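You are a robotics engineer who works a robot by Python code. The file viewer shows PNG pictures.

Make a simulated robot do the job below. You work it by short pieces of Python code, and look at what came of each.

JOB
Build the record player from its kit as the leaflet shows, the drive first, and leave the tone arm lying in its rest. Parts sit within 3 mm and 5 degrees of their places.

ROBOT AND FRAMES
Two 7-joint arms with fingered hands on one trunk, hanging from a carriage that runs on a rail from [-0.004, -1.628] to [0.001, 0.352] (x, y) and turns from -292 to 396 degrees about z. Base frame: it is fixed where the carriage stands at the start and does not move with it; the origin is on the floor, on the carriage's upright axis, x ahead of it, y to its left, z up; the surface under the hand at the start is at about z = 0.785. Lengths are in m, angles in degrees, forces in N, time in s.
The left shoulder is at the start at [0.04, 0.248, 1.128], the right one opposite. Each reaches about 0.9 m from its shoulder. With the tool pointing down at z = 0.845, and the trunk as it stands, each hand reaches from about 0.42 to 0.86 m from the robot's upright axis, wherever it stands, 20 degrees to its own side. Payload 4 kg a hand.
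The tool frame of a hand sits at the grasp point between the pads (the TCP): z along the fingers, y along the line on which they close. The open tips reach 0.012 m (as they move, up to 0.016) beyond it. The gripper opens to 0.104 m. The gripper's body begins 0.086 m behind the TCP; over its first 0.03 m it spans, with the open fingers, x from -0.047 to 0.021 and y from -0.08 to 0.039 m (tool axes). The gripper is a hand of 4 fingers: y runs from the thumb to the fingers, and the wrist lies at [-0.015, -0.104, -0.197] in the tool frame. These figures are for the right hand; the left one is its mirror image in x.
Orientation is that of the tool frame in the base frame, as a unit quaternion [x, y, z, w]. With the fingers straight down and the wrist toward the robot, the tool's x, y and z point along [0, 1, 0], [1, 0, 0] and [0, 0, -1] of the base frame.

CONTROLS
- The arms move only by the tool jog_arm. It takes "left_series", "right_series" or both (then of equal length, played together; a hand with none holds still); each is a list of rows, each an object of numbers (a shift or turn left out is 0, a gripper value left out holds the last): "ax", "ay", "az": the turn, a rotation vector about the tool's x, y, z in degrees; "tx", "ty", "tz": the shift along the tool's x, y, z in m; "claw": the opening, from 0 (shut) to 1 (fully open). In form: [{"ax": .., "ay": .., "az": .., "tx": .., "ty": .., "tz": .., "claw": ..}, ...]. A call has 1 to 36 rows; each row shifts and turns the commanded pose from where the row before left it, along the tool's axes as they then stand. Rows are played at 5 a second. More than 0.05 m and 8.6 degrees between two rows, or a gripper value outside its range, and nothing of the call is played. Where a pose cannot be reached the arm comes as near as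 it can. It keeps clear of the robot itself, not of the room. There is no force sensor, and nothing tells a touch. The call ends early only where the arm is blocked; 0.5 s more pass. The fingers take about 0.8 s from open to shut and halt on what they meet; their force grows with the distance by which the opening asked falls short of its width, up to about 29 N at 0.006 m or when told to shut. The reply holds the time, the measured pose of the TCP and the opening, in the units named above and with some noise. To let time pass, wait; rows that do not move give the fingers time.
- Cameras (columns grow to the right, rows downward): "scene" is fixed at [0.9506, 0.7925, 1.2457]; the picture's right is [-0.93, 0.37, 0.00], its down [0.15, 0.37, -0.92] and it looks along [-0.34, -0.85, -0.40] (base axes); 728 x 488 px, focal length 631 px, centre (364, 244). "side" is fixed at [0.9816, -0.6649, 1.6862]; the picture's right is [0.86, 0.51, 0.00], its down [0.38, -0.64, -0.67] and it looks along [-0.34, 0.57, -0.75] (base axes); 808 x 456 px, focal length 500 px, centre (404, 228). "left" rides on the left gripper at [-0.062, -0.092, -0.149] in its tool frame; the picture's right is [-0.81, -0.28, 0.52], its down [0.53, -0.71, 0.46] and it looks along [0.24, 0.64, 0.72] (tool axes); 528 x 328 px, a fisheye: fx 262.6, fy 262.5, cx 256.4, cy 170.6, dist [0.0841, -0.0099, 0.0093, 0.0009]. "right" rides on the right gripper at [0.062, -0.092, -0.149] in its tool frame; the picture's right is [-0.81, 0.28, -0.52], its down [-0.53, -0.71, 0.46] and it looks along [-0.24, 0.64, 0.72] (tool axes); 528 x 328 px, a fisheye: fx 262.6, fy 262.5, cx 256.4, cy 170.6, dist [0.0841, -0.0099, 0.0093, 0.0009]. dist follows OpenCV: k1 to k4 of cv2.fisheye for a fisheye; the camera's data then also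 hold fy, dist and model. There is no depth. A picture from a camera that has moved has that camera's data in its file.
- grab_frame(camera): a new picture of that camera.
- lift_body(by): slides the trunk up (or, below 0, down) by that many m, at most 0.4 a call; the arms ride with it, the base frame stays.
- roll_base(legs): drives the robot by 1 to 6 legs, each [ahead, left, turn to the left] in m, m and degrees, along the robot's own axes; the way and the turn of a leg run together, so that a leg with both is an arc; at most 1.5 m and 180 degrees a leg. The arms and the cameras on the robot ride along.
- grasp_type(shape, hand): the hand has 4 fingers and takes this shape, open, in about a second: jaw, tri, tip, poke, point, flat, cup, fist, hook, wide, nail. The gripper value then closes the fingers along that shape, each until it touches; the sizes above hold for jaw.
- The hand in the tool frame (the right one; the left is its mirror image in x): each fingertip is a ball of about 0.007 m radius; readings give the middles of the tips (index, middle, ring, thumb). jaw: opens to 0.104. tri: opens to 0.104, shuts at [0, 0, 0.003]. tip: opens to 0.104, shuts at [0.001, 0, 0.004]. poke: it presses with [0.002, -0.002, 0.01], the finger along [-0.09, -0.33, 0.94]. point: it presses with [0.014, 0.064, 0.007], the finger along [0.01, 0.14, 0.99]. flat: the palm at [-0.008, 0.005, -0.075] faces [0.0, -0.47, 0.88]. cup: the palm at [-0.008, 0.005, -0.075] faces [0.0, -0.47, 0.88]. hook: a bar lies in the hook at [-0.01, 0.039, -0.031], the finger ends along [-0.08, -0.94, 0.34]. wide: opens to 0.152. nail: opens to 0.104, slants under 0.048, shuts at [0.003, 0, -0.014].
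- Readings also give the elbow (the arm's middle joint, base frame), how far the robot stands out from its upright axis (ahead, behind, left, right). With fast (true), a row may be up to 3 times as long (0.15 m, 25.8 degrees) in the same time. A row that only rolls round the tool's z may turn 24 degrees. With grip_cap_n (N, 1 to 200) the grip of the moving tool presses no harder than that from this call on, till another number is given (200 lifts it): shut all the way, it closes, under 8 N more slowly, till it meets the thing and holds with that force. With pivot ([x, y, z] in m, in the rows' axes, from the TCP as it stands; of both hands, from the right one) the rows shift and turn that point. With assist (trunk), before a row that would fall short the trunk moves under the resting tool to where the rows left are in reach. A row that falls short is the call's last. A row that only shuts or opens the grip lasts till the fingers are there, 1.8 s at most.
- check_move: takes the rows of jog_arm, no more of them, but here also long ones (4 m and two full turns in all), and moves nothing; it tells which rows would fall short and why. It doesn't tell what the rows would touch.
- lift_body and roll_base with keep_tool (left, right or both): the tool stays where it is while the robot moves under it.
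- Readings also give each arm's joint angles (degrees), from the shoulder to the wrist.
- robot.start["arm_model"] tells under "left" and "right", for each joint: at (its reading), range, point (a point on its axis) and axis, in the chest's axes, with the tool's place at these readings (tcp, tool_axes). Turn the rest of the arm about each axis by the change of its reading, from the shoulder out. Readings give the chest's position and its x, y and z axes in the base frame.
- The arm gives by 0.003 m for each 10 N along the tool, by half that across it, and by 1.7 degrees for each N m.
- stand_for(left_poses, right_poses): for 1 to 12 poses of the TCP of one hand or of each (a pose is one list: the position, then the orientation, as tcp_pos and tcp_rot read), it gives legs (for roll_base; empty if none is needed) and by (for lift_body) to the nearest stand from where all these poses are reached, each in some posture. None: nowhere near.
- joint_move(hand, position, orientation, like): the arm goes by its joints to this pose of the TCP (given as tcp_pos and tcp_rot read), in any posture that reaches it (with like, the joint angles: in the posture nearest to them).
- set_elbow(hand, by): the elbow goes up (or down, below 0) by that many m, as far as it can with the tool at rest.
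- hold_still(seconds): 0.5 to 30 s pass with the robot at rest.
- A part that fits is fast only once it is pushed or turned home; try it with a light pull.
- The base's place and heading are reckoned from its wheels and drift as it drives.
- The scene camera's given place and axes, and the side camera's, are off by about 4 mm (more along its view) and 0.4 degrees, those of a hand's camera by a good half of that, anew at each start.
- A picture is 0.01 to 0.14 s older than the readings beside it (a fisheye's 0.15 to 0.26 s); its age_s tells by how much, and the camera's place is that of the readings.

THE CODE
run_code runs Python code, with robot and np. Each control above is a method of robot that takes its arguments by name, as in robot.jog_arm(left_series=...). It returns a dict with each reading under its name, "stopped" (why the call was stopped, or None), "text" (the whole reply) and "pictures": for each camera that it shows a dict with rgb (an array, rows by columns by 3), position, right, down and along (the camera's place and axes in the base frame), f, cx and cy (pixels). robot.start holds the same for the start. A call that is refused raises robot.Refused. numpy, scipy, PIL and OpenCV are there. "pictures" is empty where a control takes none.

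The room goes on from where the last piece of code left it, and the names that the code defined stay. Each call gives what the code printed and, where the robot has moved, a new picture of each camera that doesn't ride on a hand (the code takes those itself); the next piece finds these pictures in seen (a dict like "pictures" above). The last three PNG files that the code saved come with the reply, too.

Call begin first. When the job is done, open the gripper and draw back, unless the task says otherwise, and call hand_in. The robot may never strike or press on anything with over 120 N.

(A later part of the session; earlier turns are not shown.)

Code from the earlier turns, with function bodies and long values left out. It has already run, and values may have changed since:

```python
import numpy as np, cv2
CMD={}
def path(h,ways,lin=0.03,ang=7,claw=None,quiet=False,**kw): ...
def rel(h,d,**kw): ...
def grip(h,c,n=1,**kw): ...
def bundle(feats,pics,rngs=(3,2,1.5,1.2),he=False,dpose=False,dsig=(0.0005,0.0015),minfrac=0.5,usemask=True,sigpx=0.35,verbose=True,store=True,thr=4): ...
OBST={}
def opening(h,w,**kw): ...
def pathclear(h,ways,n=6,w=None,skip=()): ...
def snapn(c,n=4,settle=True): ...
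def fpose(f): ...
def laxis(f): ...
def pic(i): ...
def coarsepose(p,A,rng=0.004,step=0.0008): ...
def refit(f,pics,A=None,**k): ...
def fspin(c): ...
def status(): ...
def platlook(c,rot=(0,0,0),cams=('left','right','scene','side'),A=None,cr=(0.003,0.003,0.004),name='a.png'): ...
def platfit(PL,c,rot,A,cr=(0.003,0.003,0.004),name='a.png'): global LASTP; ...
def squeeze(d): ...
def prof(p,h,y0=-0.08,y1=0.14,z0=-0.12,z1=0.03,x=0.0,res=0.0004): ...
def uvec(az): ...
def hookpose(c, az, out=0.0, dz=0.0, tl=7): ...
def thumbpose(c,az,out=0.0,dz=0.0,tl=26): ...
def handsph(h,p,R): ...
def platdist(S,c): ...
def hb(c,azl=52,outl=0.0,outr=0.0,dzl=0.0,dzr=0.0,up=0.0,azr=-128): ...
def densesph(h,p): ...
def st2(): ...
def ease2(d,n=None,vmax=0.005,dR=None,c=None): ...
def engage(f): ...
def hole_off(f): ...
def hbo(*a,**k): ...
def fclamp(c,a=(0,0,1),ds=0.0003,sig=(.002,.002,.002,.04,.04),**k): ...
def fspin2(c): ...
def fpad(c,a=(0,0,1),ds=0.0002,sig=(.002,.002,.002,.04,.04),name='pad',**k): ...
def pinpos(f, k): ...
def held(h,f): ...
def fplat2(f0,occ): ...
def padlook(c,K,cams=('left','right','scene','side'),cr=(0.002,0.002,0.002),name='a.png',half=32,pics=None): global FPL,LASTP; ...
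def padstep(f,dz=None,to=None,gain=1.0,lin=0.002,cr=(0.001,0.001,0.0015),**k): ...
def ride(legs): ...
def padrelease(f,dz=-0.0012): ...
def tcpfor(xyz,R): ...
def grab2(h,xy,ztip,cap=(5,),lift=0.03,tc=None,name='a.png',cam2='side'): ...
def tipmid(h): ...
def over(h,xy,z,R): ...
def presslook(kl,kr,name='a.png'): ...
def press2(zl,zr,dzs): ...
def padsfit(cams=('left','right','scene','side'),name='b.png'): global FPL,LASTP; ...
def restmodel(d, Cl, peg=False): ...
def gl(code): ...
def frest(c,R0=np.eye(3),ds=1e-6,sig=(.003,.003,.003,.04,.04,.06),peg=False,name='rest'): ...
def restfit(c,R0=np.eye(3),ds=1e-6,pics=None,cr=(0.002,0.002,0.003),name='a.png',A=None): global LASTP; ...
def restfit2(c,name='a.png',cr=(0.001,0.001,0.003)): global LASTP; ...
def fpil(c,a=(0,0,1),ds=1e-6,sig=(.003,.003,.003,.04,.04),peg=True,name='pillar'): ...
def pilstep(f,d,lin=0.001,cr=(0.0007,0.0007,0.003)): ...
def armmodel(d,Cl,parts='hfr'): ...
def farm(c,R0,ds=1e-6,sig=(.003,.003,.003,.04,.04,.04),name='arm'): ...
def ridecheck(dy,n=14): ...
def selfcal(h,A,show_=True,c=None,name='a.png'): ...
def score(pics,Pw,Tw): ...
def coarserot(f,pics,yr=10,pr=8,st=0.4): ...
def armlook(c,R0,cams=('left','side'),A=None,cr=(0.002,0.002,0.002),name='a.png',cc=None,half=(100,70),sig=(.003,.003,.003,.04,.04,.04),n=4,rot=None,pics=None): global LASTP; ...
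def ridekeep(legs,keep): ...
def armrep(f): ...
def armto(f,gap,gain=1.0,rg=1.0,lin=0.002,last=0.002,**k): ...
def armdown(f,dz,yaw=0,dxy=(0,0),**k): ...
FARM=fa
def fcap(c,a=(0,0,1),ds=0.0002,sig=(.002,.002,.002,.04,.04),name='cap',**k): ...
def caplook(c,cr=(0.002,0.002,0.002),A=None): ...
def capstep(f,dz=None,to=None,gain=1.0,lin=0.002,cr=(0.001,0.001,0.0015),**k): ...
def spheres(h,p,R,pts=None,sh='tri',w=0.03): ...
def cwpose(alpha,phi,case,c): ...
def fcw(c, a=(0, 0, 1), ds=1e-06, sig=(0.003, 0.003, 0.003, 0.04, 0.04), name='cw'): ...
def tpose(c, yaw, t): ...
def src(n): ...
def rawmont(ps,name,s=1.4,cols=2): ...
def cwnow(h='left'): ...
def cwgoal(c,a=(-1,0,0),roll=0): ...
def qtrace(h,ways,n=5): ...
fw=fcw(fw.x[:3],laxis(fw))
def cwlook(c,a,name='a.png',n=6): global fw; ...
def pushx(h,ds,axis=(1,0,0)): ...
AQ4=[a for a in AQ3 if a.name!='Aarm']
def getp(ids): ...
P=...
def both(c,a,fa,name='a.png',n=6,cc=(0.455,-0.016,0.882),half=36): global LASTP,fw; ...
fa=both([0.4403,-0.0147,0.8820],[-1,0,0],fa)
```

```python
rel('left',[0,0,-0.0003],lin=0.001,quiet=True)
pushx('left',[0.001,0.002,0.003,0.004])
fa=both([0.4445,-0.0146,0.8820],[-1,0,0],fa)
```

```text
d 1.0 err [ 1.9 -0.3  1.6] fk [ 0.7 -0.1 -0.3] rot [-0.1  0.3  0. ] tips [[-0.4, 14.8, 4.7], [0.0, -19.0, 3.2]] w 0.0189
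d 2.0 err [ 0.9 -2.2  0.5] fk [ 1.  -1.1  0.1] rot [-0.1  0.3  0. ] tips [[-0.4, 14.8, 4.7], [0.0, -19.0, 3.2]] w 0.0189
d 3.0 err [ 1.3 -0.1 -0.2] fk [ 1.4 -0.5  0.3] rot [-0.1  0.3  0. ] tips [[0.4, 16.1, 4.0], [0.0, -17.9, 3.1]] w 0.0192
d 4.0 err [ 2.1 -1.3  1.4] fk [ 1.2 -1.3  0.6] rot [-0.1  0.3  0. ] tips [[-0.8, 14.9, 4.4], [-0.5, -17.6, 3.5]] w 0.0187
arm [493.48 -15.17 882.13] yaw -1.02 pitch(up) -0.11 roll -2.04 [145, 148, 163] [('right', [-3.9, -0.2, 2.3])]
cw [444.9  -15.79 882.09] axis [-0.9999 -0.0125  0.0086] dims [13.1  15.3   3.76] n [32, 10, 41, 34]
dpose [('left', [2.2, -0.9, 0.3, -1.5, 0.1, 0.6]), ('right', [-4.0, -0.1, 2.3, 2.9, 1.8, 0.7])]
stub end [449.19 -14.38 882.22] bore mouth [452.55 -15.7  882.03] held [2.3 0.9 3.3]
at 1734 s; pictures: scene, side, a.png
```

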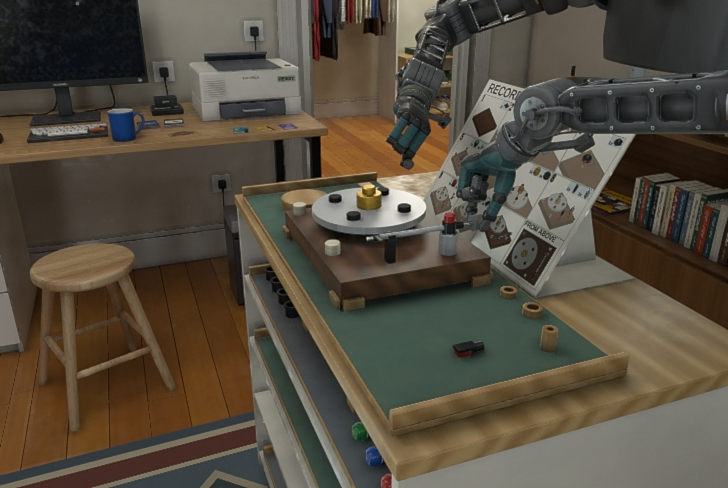

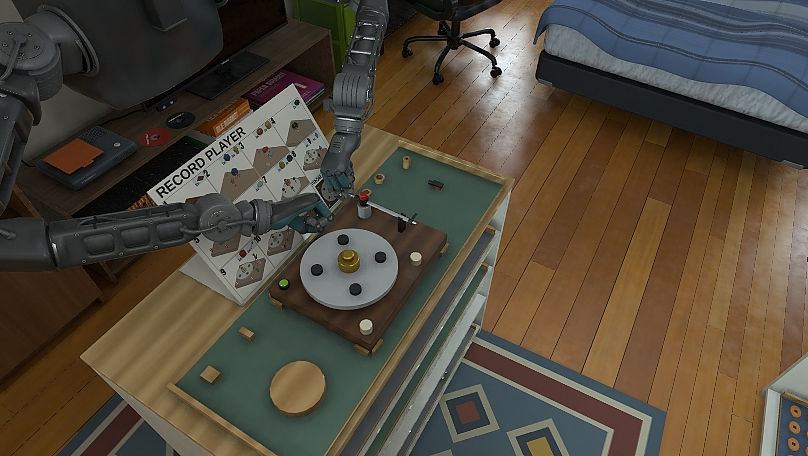

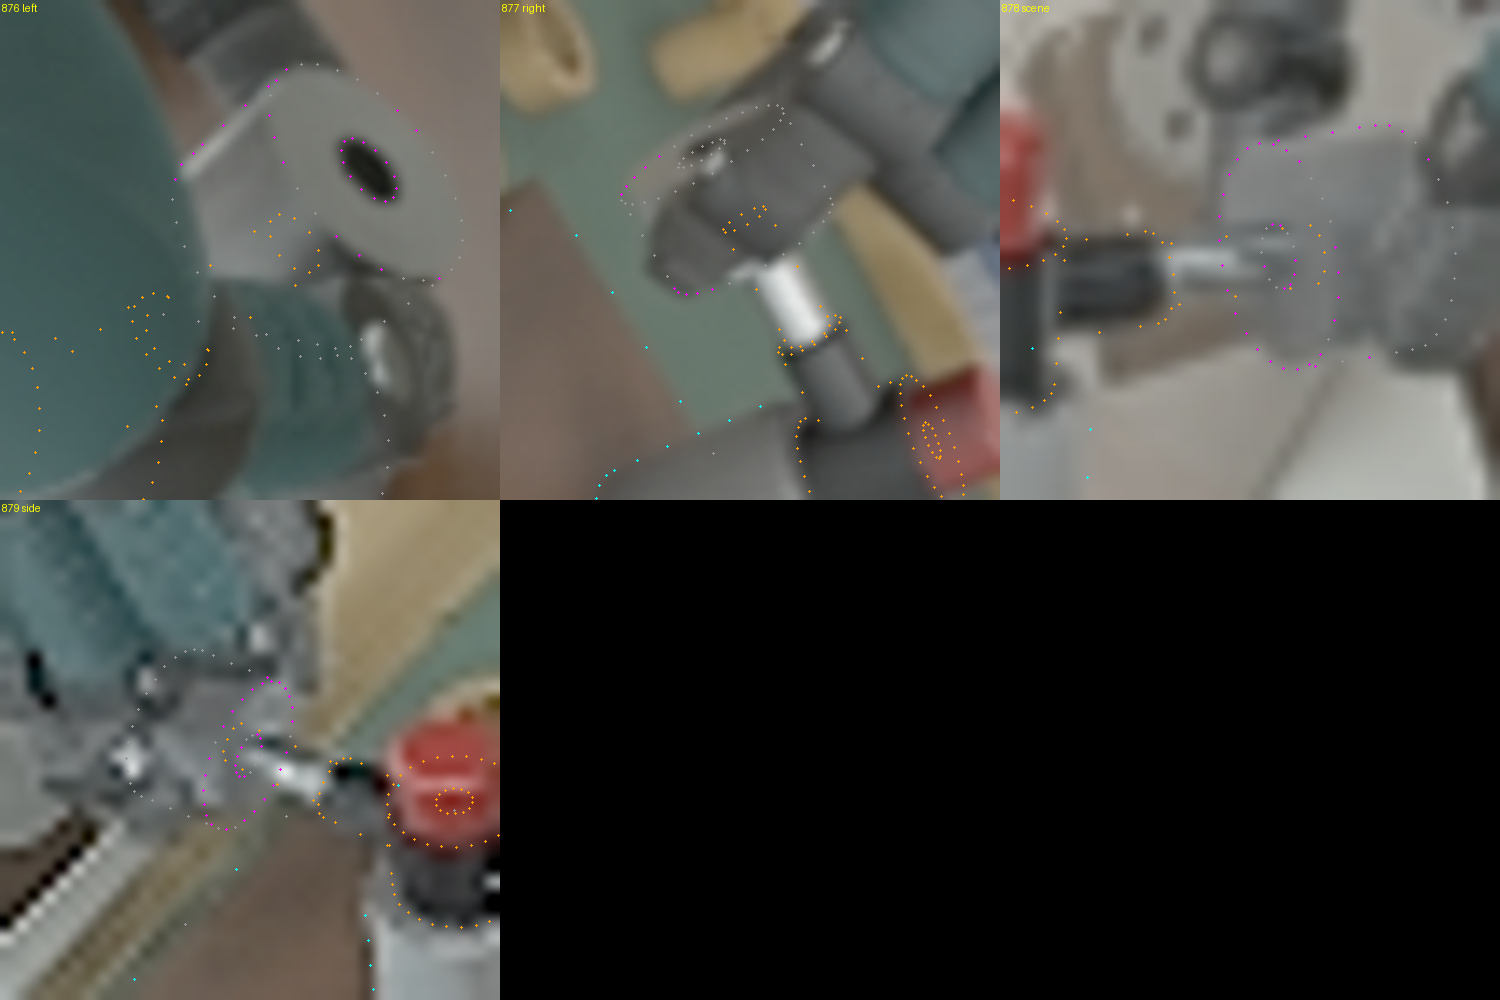

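```python
rel('left',[0.0005,-0.0019,-0.0004],lin=0.0007,quiet=True)
pushx('left',[0.002,0.004,0.006])
fa=both([0.4514,-0.0165,0.8818],[-1,0,0],fa,cc=(0.46,-0.016,0.882))
```

```text
d 2.0 err [ 2.7 -0.2  1. ] fk [ 1.6 -0.4  0.5] rot [-0.1  0.3  0. ] tips [[-0.8, 14.9, 4.4], [-0.2, -18.2, 2.0]] w 0.0187
d 4.0 err [ 1.3 -0.2  1. ] fk [1.3 0.7 0.4] rot [-0.1  0.3  0. ] tips [[-0.8, 14.9, 4.4], [-0.2, -18.2, 2.0]] w 0.0187
d 6.0 err [2.6 0.6 1.4] fk [0.5 0.2 0.4] rot [-0.1  0.3  0. ] tips [[-0.8, 14.9, 4.4], [-0.2, -18.2, 2.0]] w 0.0191
arm [493.59 -15.59 882.44] yaw -0.68 pitch(up) -0.29 roll -0.10 [143, 156, 154] [('right', [-4.0, -0.2, 2.4])]
cw [451.01 -16.67 882.04] axis [-1.     -0.0092 -0.0015] dims [13.1  15.3   3.76] n [33, 11, 47, 35]
dpose [('left', [1.7, 0.0, 0.4, -1.2, 0.6, 0.9]), ('right', [-4.0, -0.2, 2.6, 2.4, 1.7, 0.9])]
stub end [449.3  -15.07 882.66] bore mouth [458.66 -16.6  882.05] held [ 2.1 -0.2  2.9]
at 1740 s; pictures: scene, side, a.png
```

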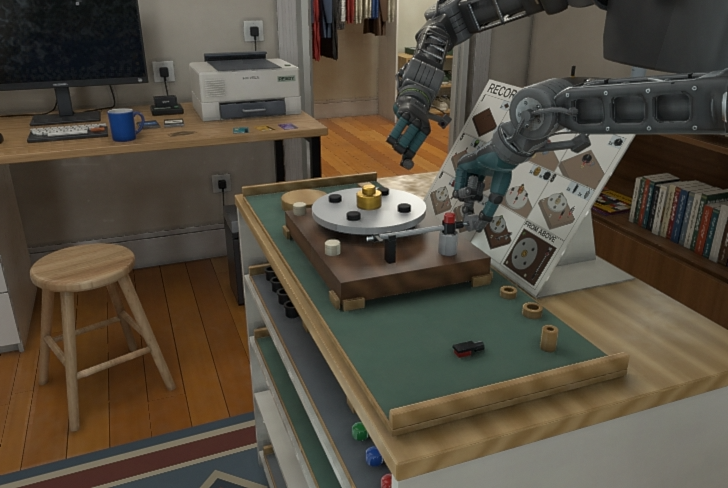

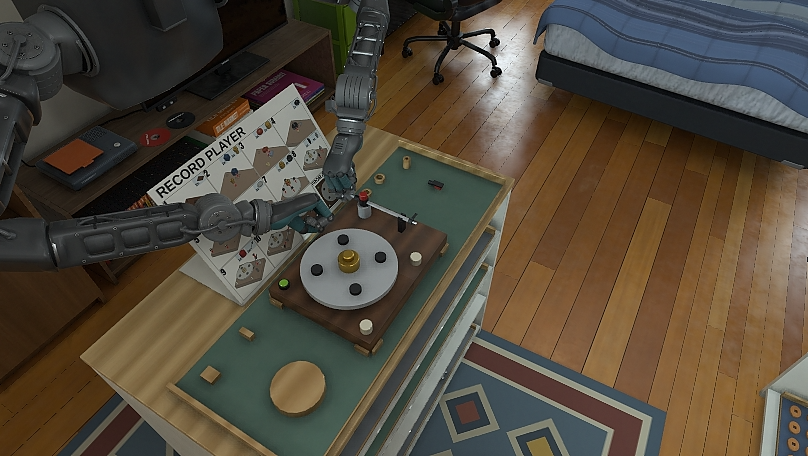

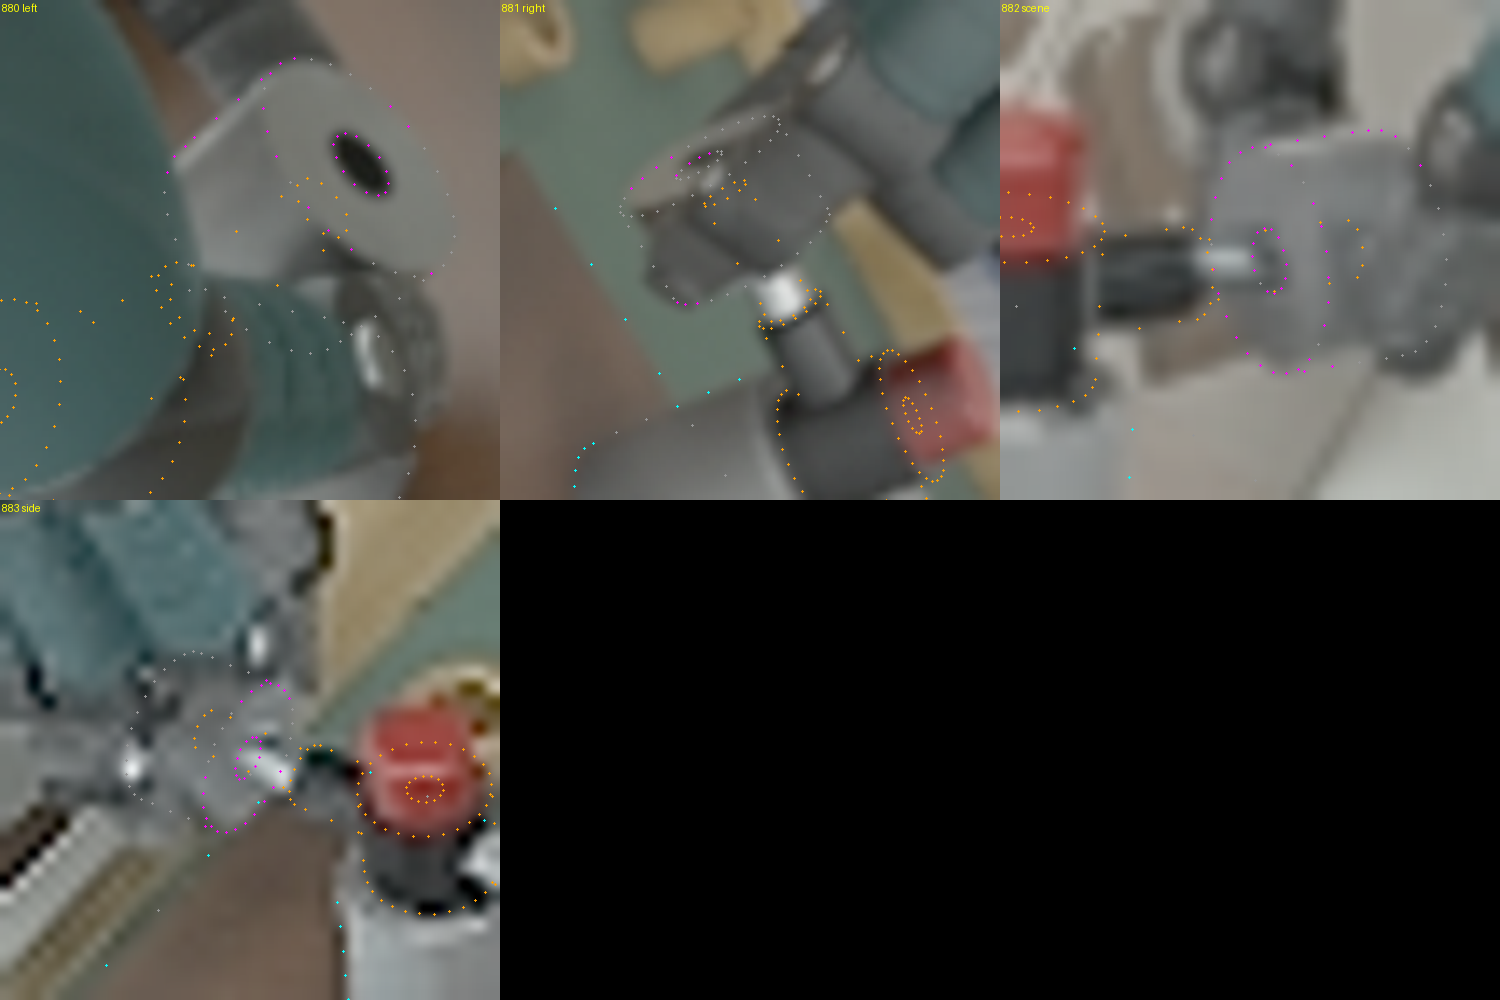

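```python
rel('left',[0.0005,-0.0004,-0.0008],lin=0.0007,quiet=True)
pushx('left',[0.002,0.004,0.006,0.008])
fa=both([0.4595,-0.0168,0.8815],[-1,0,0],fa,cc=(0.468,-0.016,0.882))
```

```text
d 2.0 err [ 1.  -1.2  1.5] fk [ 0.5 -0.6  0.2] rot [-0.1  0.3  0. ] tips [[-0.8, 14.9, 4.4], [-0.2, -18.2, 2.0]] w 0.0191
d 4.0 err [ 1.9 -0.5  1.8] fk [ 1.3 -0.5  1.5] rot [-0.1  0.2  0. ] tips [[-1.2, 14.4, 4.7], [0.2, -19.6, 2.8]] w 0.0186
d 6.0 err [ 0.6 -0.   1.4] fk [-0.1 -0.9  0.2] rot [-0.1  0.1 -0.1] tips [[-1.2, 14.4, 4.7], [0.2, -19.6, 2.8]] w 0.0186
d 8.0 err [ 1.1 -0.3  0.9] fk [ 0.5 -0.7  0.5] rot [-0.1  0.2  0.1] tips [[-0.2, 15.2, 3.7], [-1.7, -19.2, 2.8]] w 0.0189
arm [493.68 -15.2  882.03] yaw 0.06 pitch(up) -0.08 roll -2.32 [134, 144, 155] [('right', [-4.1, -0.3, 2.6])]
cw [458.68 -16.18 881.95] axis [-0.9997 -0.0209  0.0095] dims [13.1  15.3   3.76] n [29, 27, 45, 30]
dpose [('left', [1.9, -0.2, 0.6, -1.6, -1.4, 0.5]), ('right', [-4.0, -0.1, 2.5, 2.5, 1.7, 1.2])]
stub end [449.38 -15.24 882.09] bore mouth [466.33 -16.02 881.88] held [ 1.4 -1.1  2. ]
at 1745 s; pictures: scene, side, a.png
```

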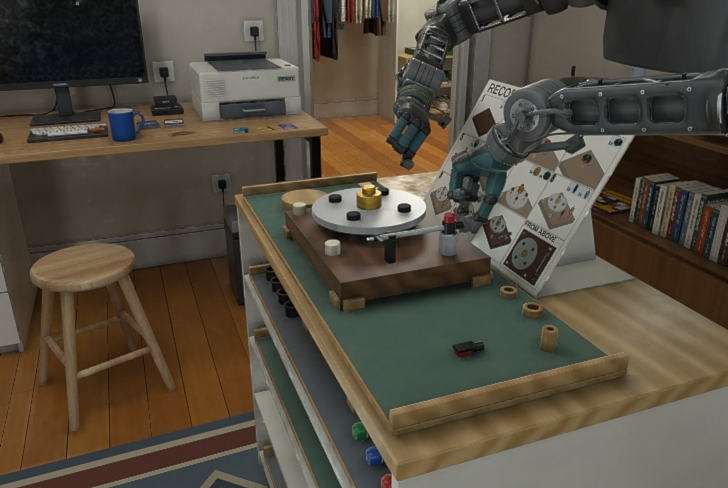

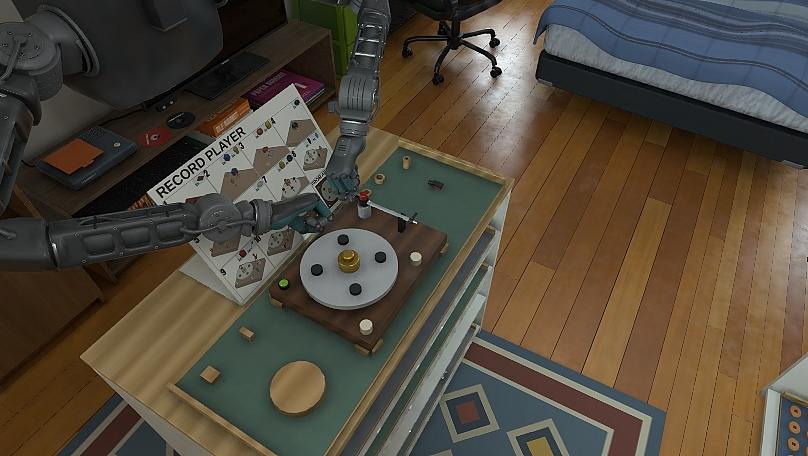

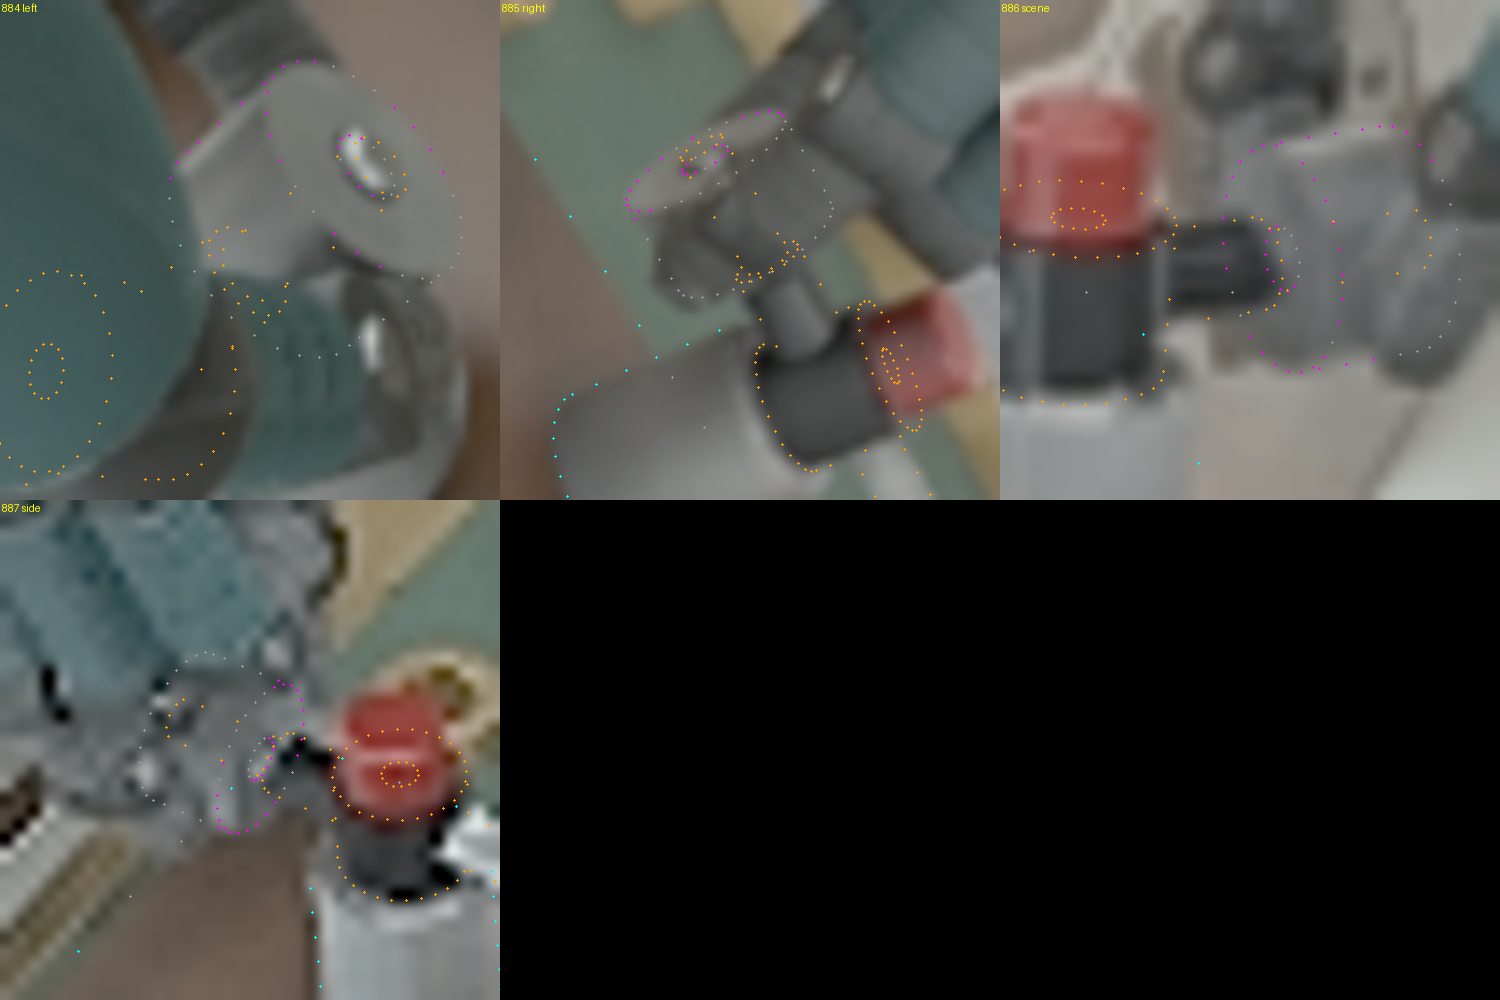

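```python
pushx('left',[0.0015,0.003,0.004,0.005,0.006])
fa=both([0.462,-0.0162,0.8819],[-1,0,0],fa,cc=(0.468,-0.016,0.882))
```

```text
d 1.5 err [2.3 0.4 0.6] fk [-0.1 -0.7  0.1] rot [-0.1  0.2  0.1] tips [[-0.2, 15.2, 3.7], [-1.7, -19.2, 2.8]] w 0.0189
d 3.0 err [-0.  -1.   1.3] fk [ 0.1 -0.3  0.6] rot [-0.1  0.2  0.1] tips [[-0.2, 15.2, 3.7], [-1.7, -19.2, 2.8]] w 0.0177
d 4.0 err [-0.8 -1.   1. ] fk [-0.9 -0.4  1.4] rot [-0.1  0.3  0. ] tips [[-0.2, 15.2, 3.7], [0.0, -18.8, 3.3]] w 0.0177
d 5.0 err [-1.8 -1.   1. ] fk [-1.9 -0.4  1.4] rot [-0.1  0.3  0. ] tips [[-0.2, 15.2, 3.7], [0.0, -18.8, 3.3]] w 0.0177
d 6.0 err [-1.9 -0.3  0.7] fk [-1.7 -0.6  1.3] rot [-0.1  0.3  0. ] tips [[-0.2, 15.2, 3.7], [-1.1, -19.1, 2.8]] w 0.0177
arm [494.17 -15.49 881.85] yaw 0.36 pitch(up) 0.09 roll -2.21 [138, 139, 159] [('right', [-4.9, -0.7, 2.9])]
cw [460.8  -16.01 881.93] axis [-0.9999 -0.0138 -0.0016] dims [13.1  15.3   3.76] n [38, 42, 36, 21]
dpose [('left', [-1.4, -0.3, 0.0, -2.6, 0.7, -2.2]), ('right', [-4.8, -0.5, 2.5, 3.2, 2.2, 1.2])]
stub end [449.87 -15.77 881.78] bore mouth [468.45 -15.9  881.95] held [-2.3 -1.3  1.1]
at 1751 s; pictures: scene, side, a.png
```

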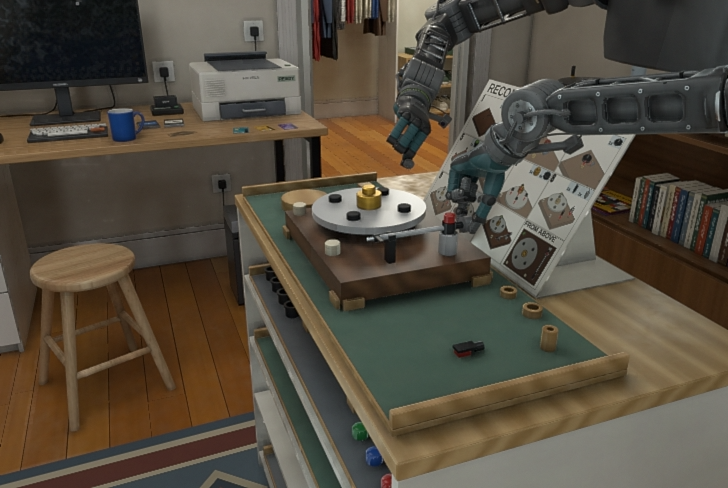

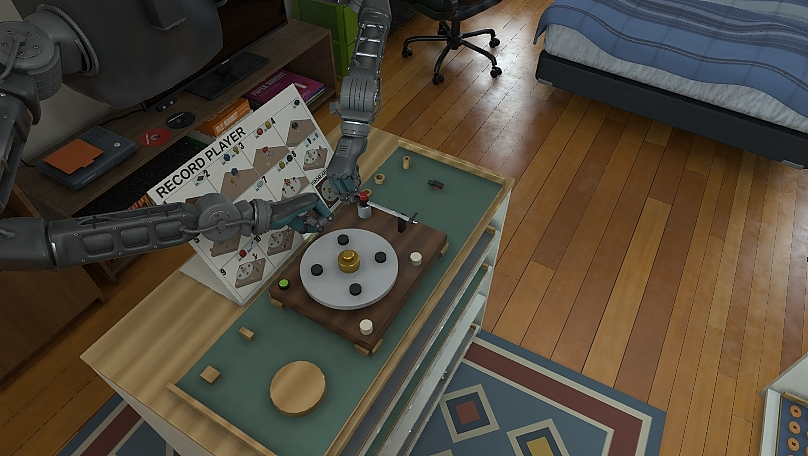

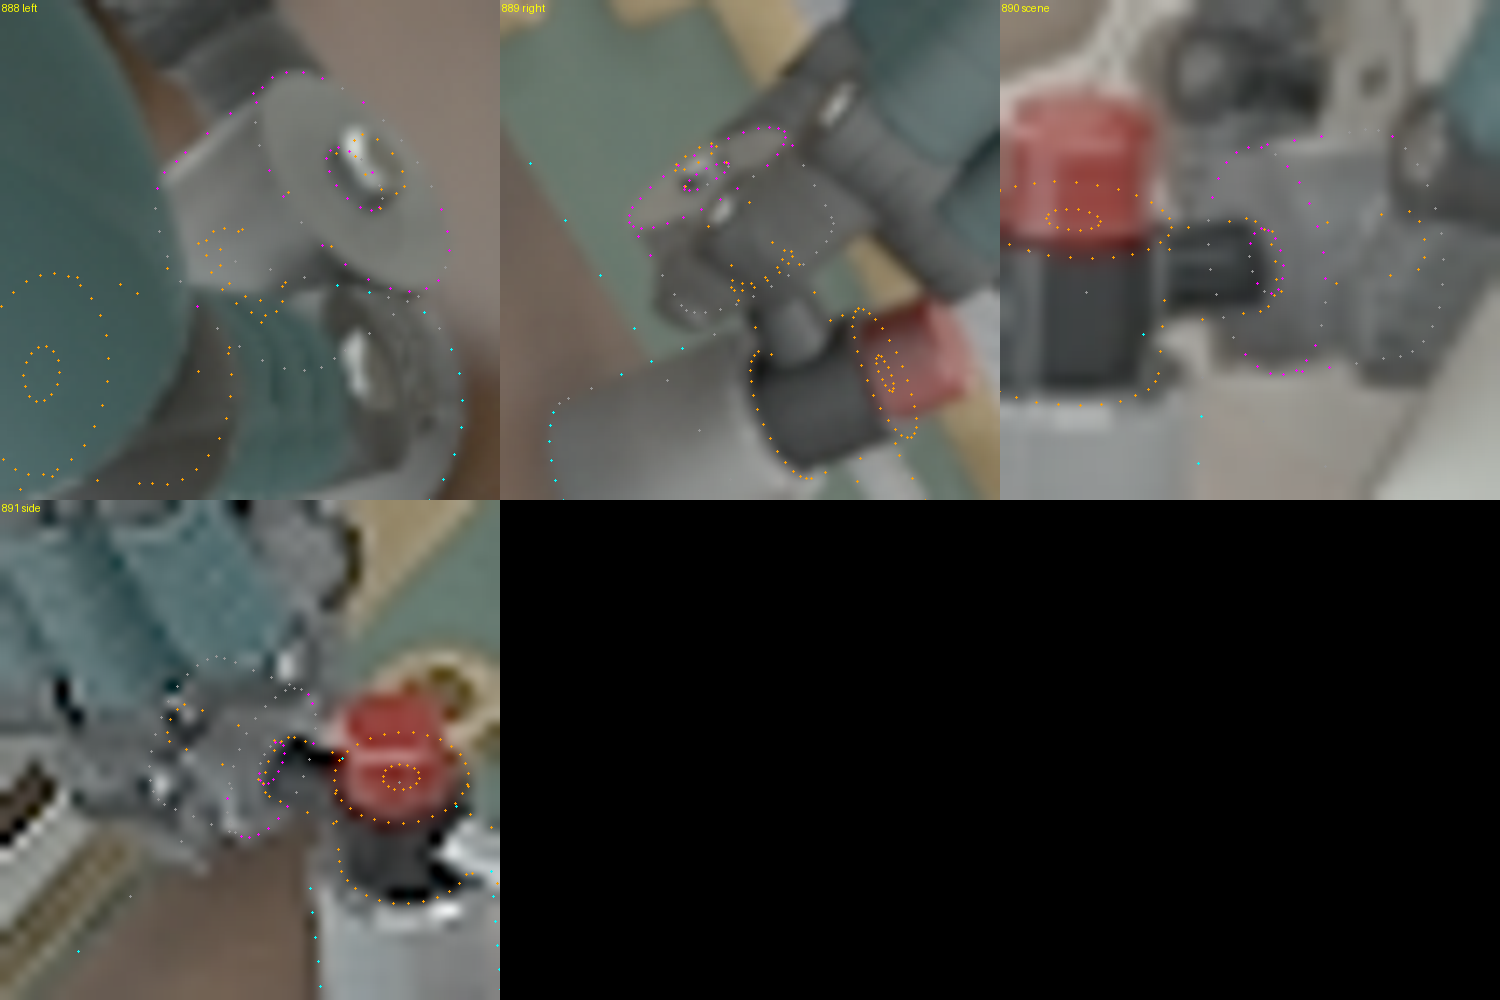

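```python
pushx('left',[0.001])
fa=both([0.461,-0.0160,0.8819],[-1,0,0],fa,cc=(0.468,-0.016,0.882),name=None)
pushx('left',[-0.002,-0.004])
fa=both([0.461,-0.0160,0.8819],[-1,0,0],fa,cc=(0.468,-0.016,0.882),name='b.png')
grip('left',0,n=4,grip_cap_n=2.5)
pushx('left',[-0.0015,-0.003,-0.0045])
fa=both([0.460,-0.0160,0.8819],[-1,0,0],fa,cc=(0.468,-0.016,0.882))
```

```text
d 1.0 err [-2.7 -0.5  0.8] fk [-2.  -0.5  1.3] rot [-0.1  0.3  0. ] tips [[-0.2, 15.2, 3.7], [-0.5, -19.2, 3.1]] w 0.0188
arm [494.07 -15.2  881.65] yaw 0.19 pitch(up) 0.22 roll -1.49 [124, 136, 158] [('right', [-5.1, -0.4, 2.4])]
cw [460.88 -15.93 881.8 ] axis [-1.      0.0012 -0.0089] dims [13.1  15.3   3.76] n [42, 36, 34, 15]
dpose [('left', [-1.9, -0.4, 0.2, -1.8, 3.5, -2.5]), ('right', [-5.2, -0.3, 2.4, 3.1, 1.4, 1.0])]
stub end [449.77 -15.35 881.48] bore mouth [468.53 -15.94 881.87] held [-3.3 -1.4  1. ]
d -2.0 err [-1.2 -0.6  0.7] fk [-1.1 -0.7  0.9] rot [-0.3  0.3  0.1] tips [[-0.2, 15.2, 3.7], [-0.5, -19.2, 3.1]] w 0.0188
d -4.0 err [ 1.1 -0.8  1.2] fk [ 1.  -0.8  0.7] rot [-0.2  0.2  0.1] tips [[-0.2, 15.2, 3.7], [0.4, -19.3, 2.2]] w 0.0184
arm [494.04 -15.54 881.89] yaw 0.33 pitch(up) 0.00 roll -0.88 [129, 138, 161] [('right', [-4.3, -0.6, 2.8])]
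cw [460.61 -15.95 881.87] axis [-0.9999 -0.0054 -0.0138] dims [13.1  15.3   3.76] n [42, 35, 42, 34]
dpose [('left', [0.9, -0.6, 0.0, -2.4, 0.0, 0.3]), ('right', [-4.3, -0.4, 2.6, 3.6, 1.3, 1.4])]
stub end [449.74 -15.79 881.89] bore mouth [468.26 -15.91 881.98] held [ 0.4 -1.3  1.8]
left width 0.0201 tips [[-0.0002, 0.0152, 0.0037], [0.009, -0.0035, -0.0536], [0.0247, -0.0044, -0.0629], [-0.0003, -0.0195, 0.0028]] None
d -1.5 err [ 2.2 -0.6  1.3] fk [ 1.6 -0.8  0.5] rot [-0.2  0.2 -0. ] tips [[-0.2, 15.2, 3.7], [-0.3, -19.5, 2.8]] w 0.0194
d -3.0 err [2.3 1.  0.9] fk [ 2.4 -0.2  1.1] rot [-0.2  0.2 -0. ] tips [[-0.2, 15.2, 3.7], [-0.3, -19.5, 2.8]] w 0.0194
d -4.5 err [2.9 1.  1.2] fk [1.5 0.5 1.5] rot [-0.2  0.1 -0. ] tips [[0.0, 14.9, 4.2], [1.0, -20.3, 3.3]] w 0.0177
arm [493.14 -15.48 881.99] yaw -0.63 pitch(up) 0.13 roll -1.37 [149, 141, 155] [('right', [-3.4, -0.5, 3.2])]
cw [459.45 -15.7  881.96] axis [-0.9999  0.0125 -0.0049] dims [13.1  15.3   3.76] n [35, 17, 41, 40]
dpose [('left', [2.8, 0.0, 0.9, -0.9, -1.0, 0.8]), ('right', [-3.3, -0.3, 3.1, 3.0, 0.7, 1.0])]
stub end [448.85 -14.99 881.89] bore mouth [467.1 -15.8 882. ] held [ 3.6 -1.5  2.6]
at 1761 s; pictures: scene, side, b.png, a.png
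```

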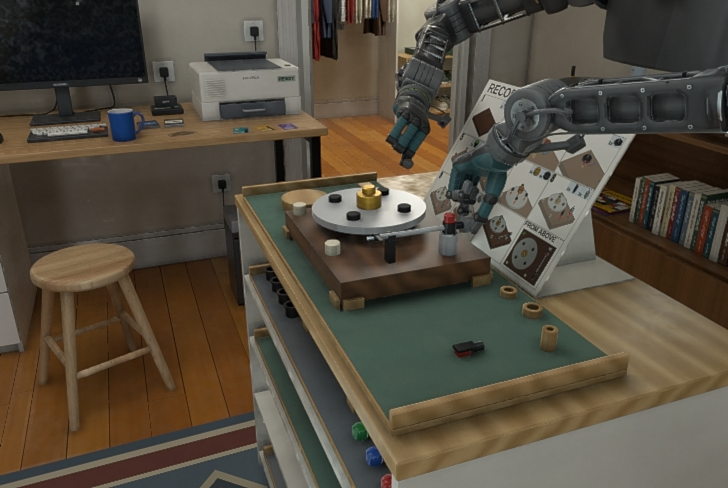

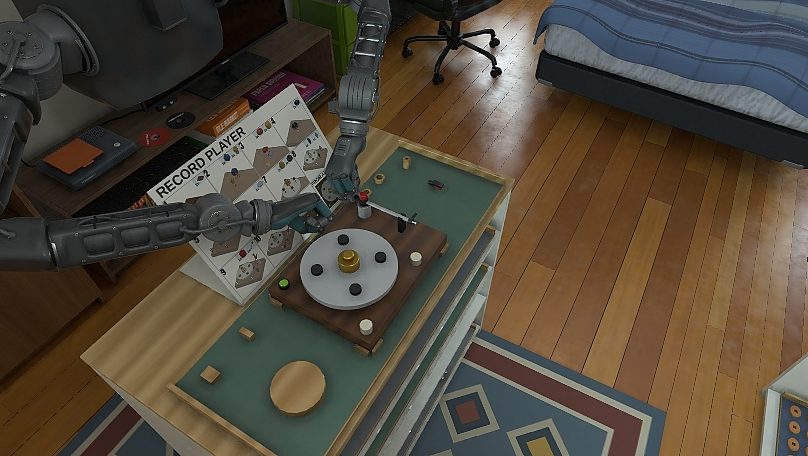

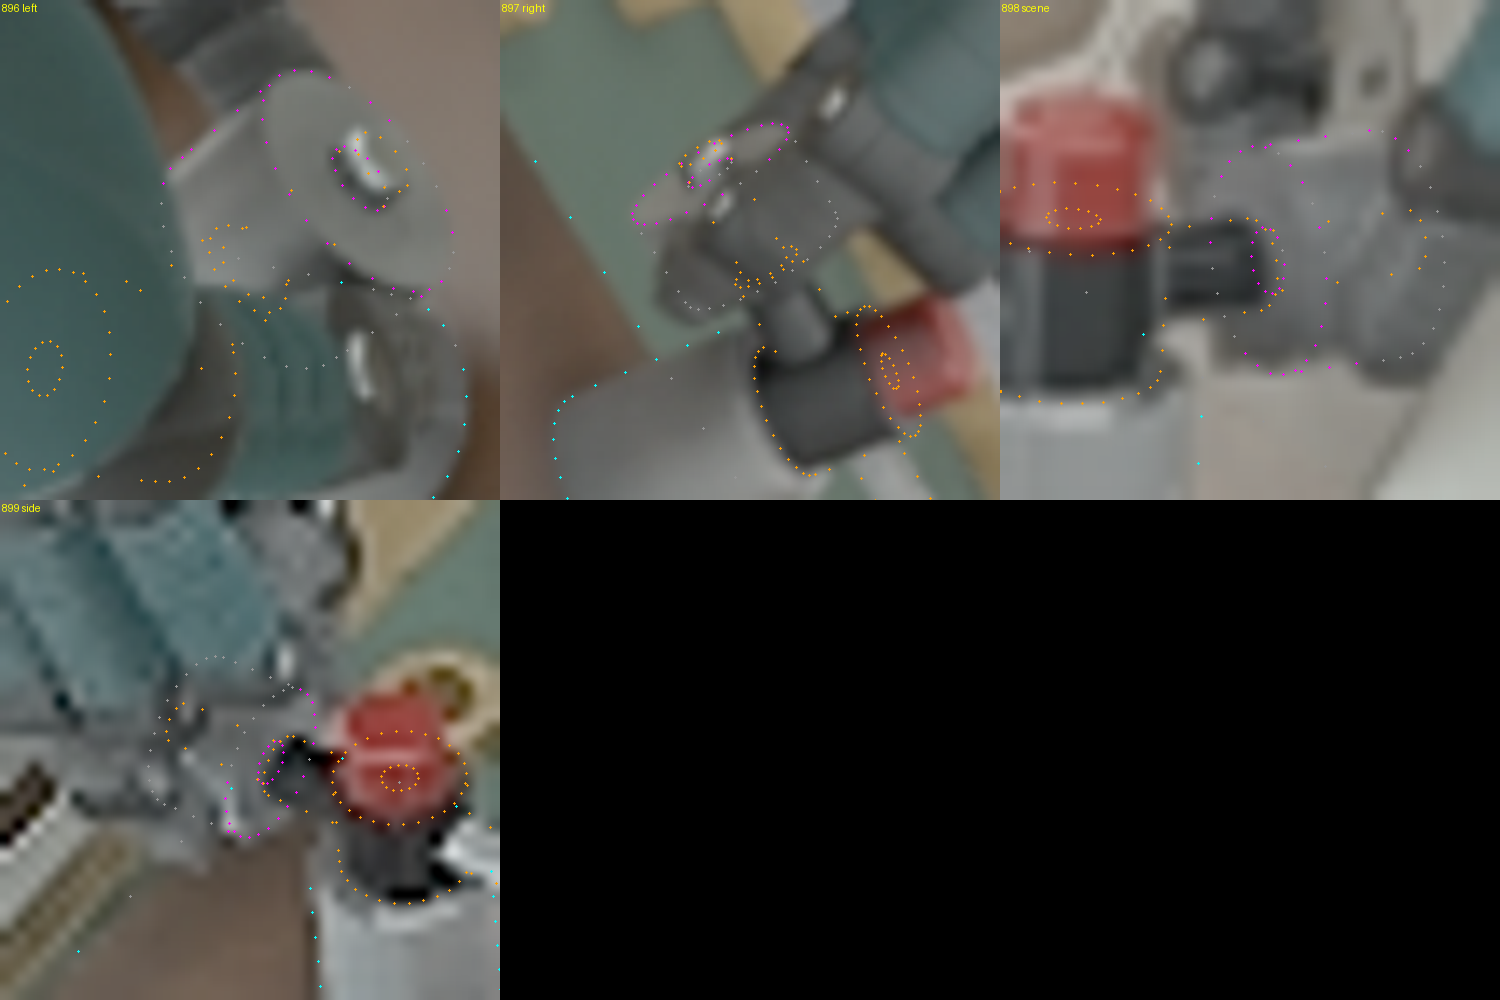

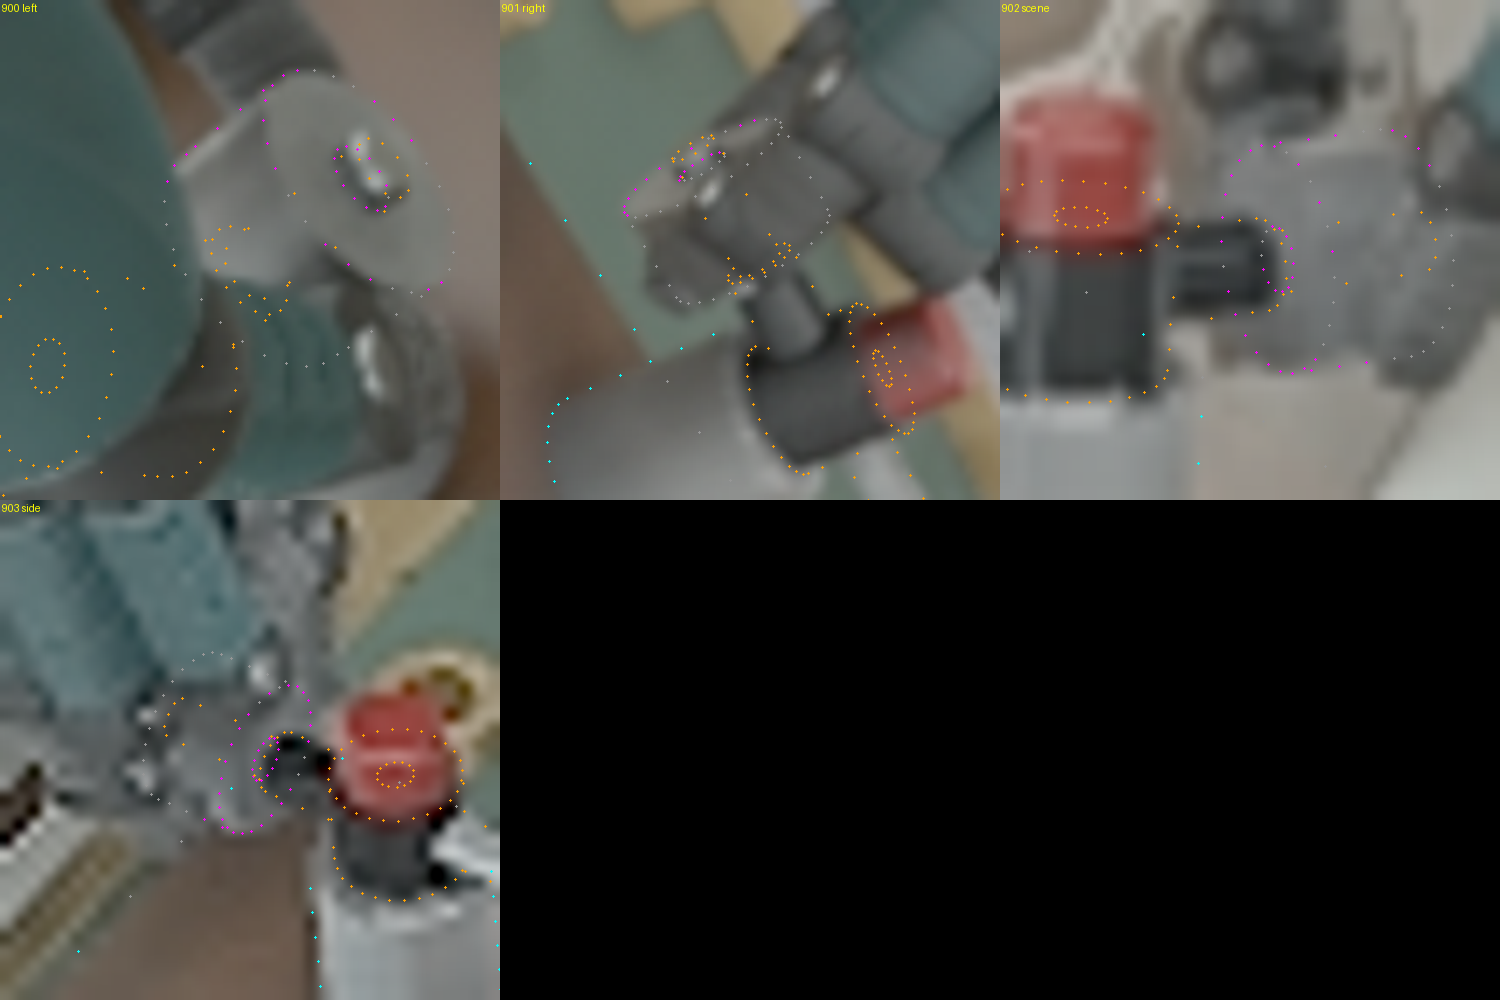

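```python
pushx('left',[0.002,0.0035])
opening('left',0.030); opening('left',0.045)
p0=CMD['left'][0]
for k in('tube0','tube1'): print(k,OBST.get(k))
W=[(p0+[-0.006,0,0.012],None,0.004),(p0+[-0.008,0,0.045],None,0.01)]
print(pathclear('left',W,skip=('tube0','tube1')))
path('left',W)
fa=both([0.4605,-0.0160,0.8819],[-1,0,0],fa,cc=(0.468,-0.016,0.882))
```

```text
d 2.0 err [ 1.  -1.1  1.5] fk [1.3 0.1 2.1] rot [-0.2  0.2 -0. ] tips [[0.0, 14.9, 4.2], [0.0, -19.5, 2.6]] w 0.0174
d 3.5 err [ 2.2 -0.5  1.3] fk [0.5 0.4 1.4] rot [-0.2  0.2 -0. ] tips [[0.0, 14.9, 4.2], [-1.2, -20.5, 3.0]] w 0.0174
left width 0.0285 tips [[0.0002, 0.0227, 0.0041], [0.0093, -0.0042, -0.0469], [0.0255, -0.0066, -0.0556], [-0.0012, -0.0233, 0.0029]] None
left width 0.0415 tips [[0.0, 0.0294, 0.0042], [0.0093, -0.0027, -0.0475], [0.0255, -0.0066, -0.0556], [-0.0003, -0.0302, 0.0035]] None
tube0 (np.float64(0.452), -0.016, 0.006, 0.876, 0.888)
tube1 (np.float64(0.464), -0.016, 0.006, 0.876, 0.888)
path left ikerr 0.0000 [ 72.  49. -90. 117.  76. -44. -27.] cap 10, pillarpin 16, tube2 18, hub 20
0.009840171334526842
left p [ 0.454  -0.0167  0.9294] err mm [3.2 0.6 0.8] rot [-0.2  0.2 -0. ] w 0.0414 elb [0.2615, 0.401, 1.1717] J [71.2, 49.2, -89.0, 116.4, 76.5, -44.5, -27.8] chz 1.2476
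arm [494.03 -14.96 881.81] yaw -0.13 pitch(up) 0.16 roll -2.31 [140, 144, 160] [('right', [-3.7, -0.5, 3.0])]
cw [460.81 -15.95 881.9 ] axis [-0.9996 -0.0064 -0.0258] dims [13.1  15.3   3.76] n [52, 58, 52, 51]
dpose [('left', [3.3, 0.2, 0.2, -1.0, -1.4, -0.2]), ('right', [-3.5, -0.2, 2.8, 4.0, 1.4, 0.5])]
stub end [449.73 -14.86 881.69] bore mouth [468.46 -15.9  882.1 ] held [-1.7 -1.2 47.7]
at 1774 s; pictures: scene, side, a.png
```

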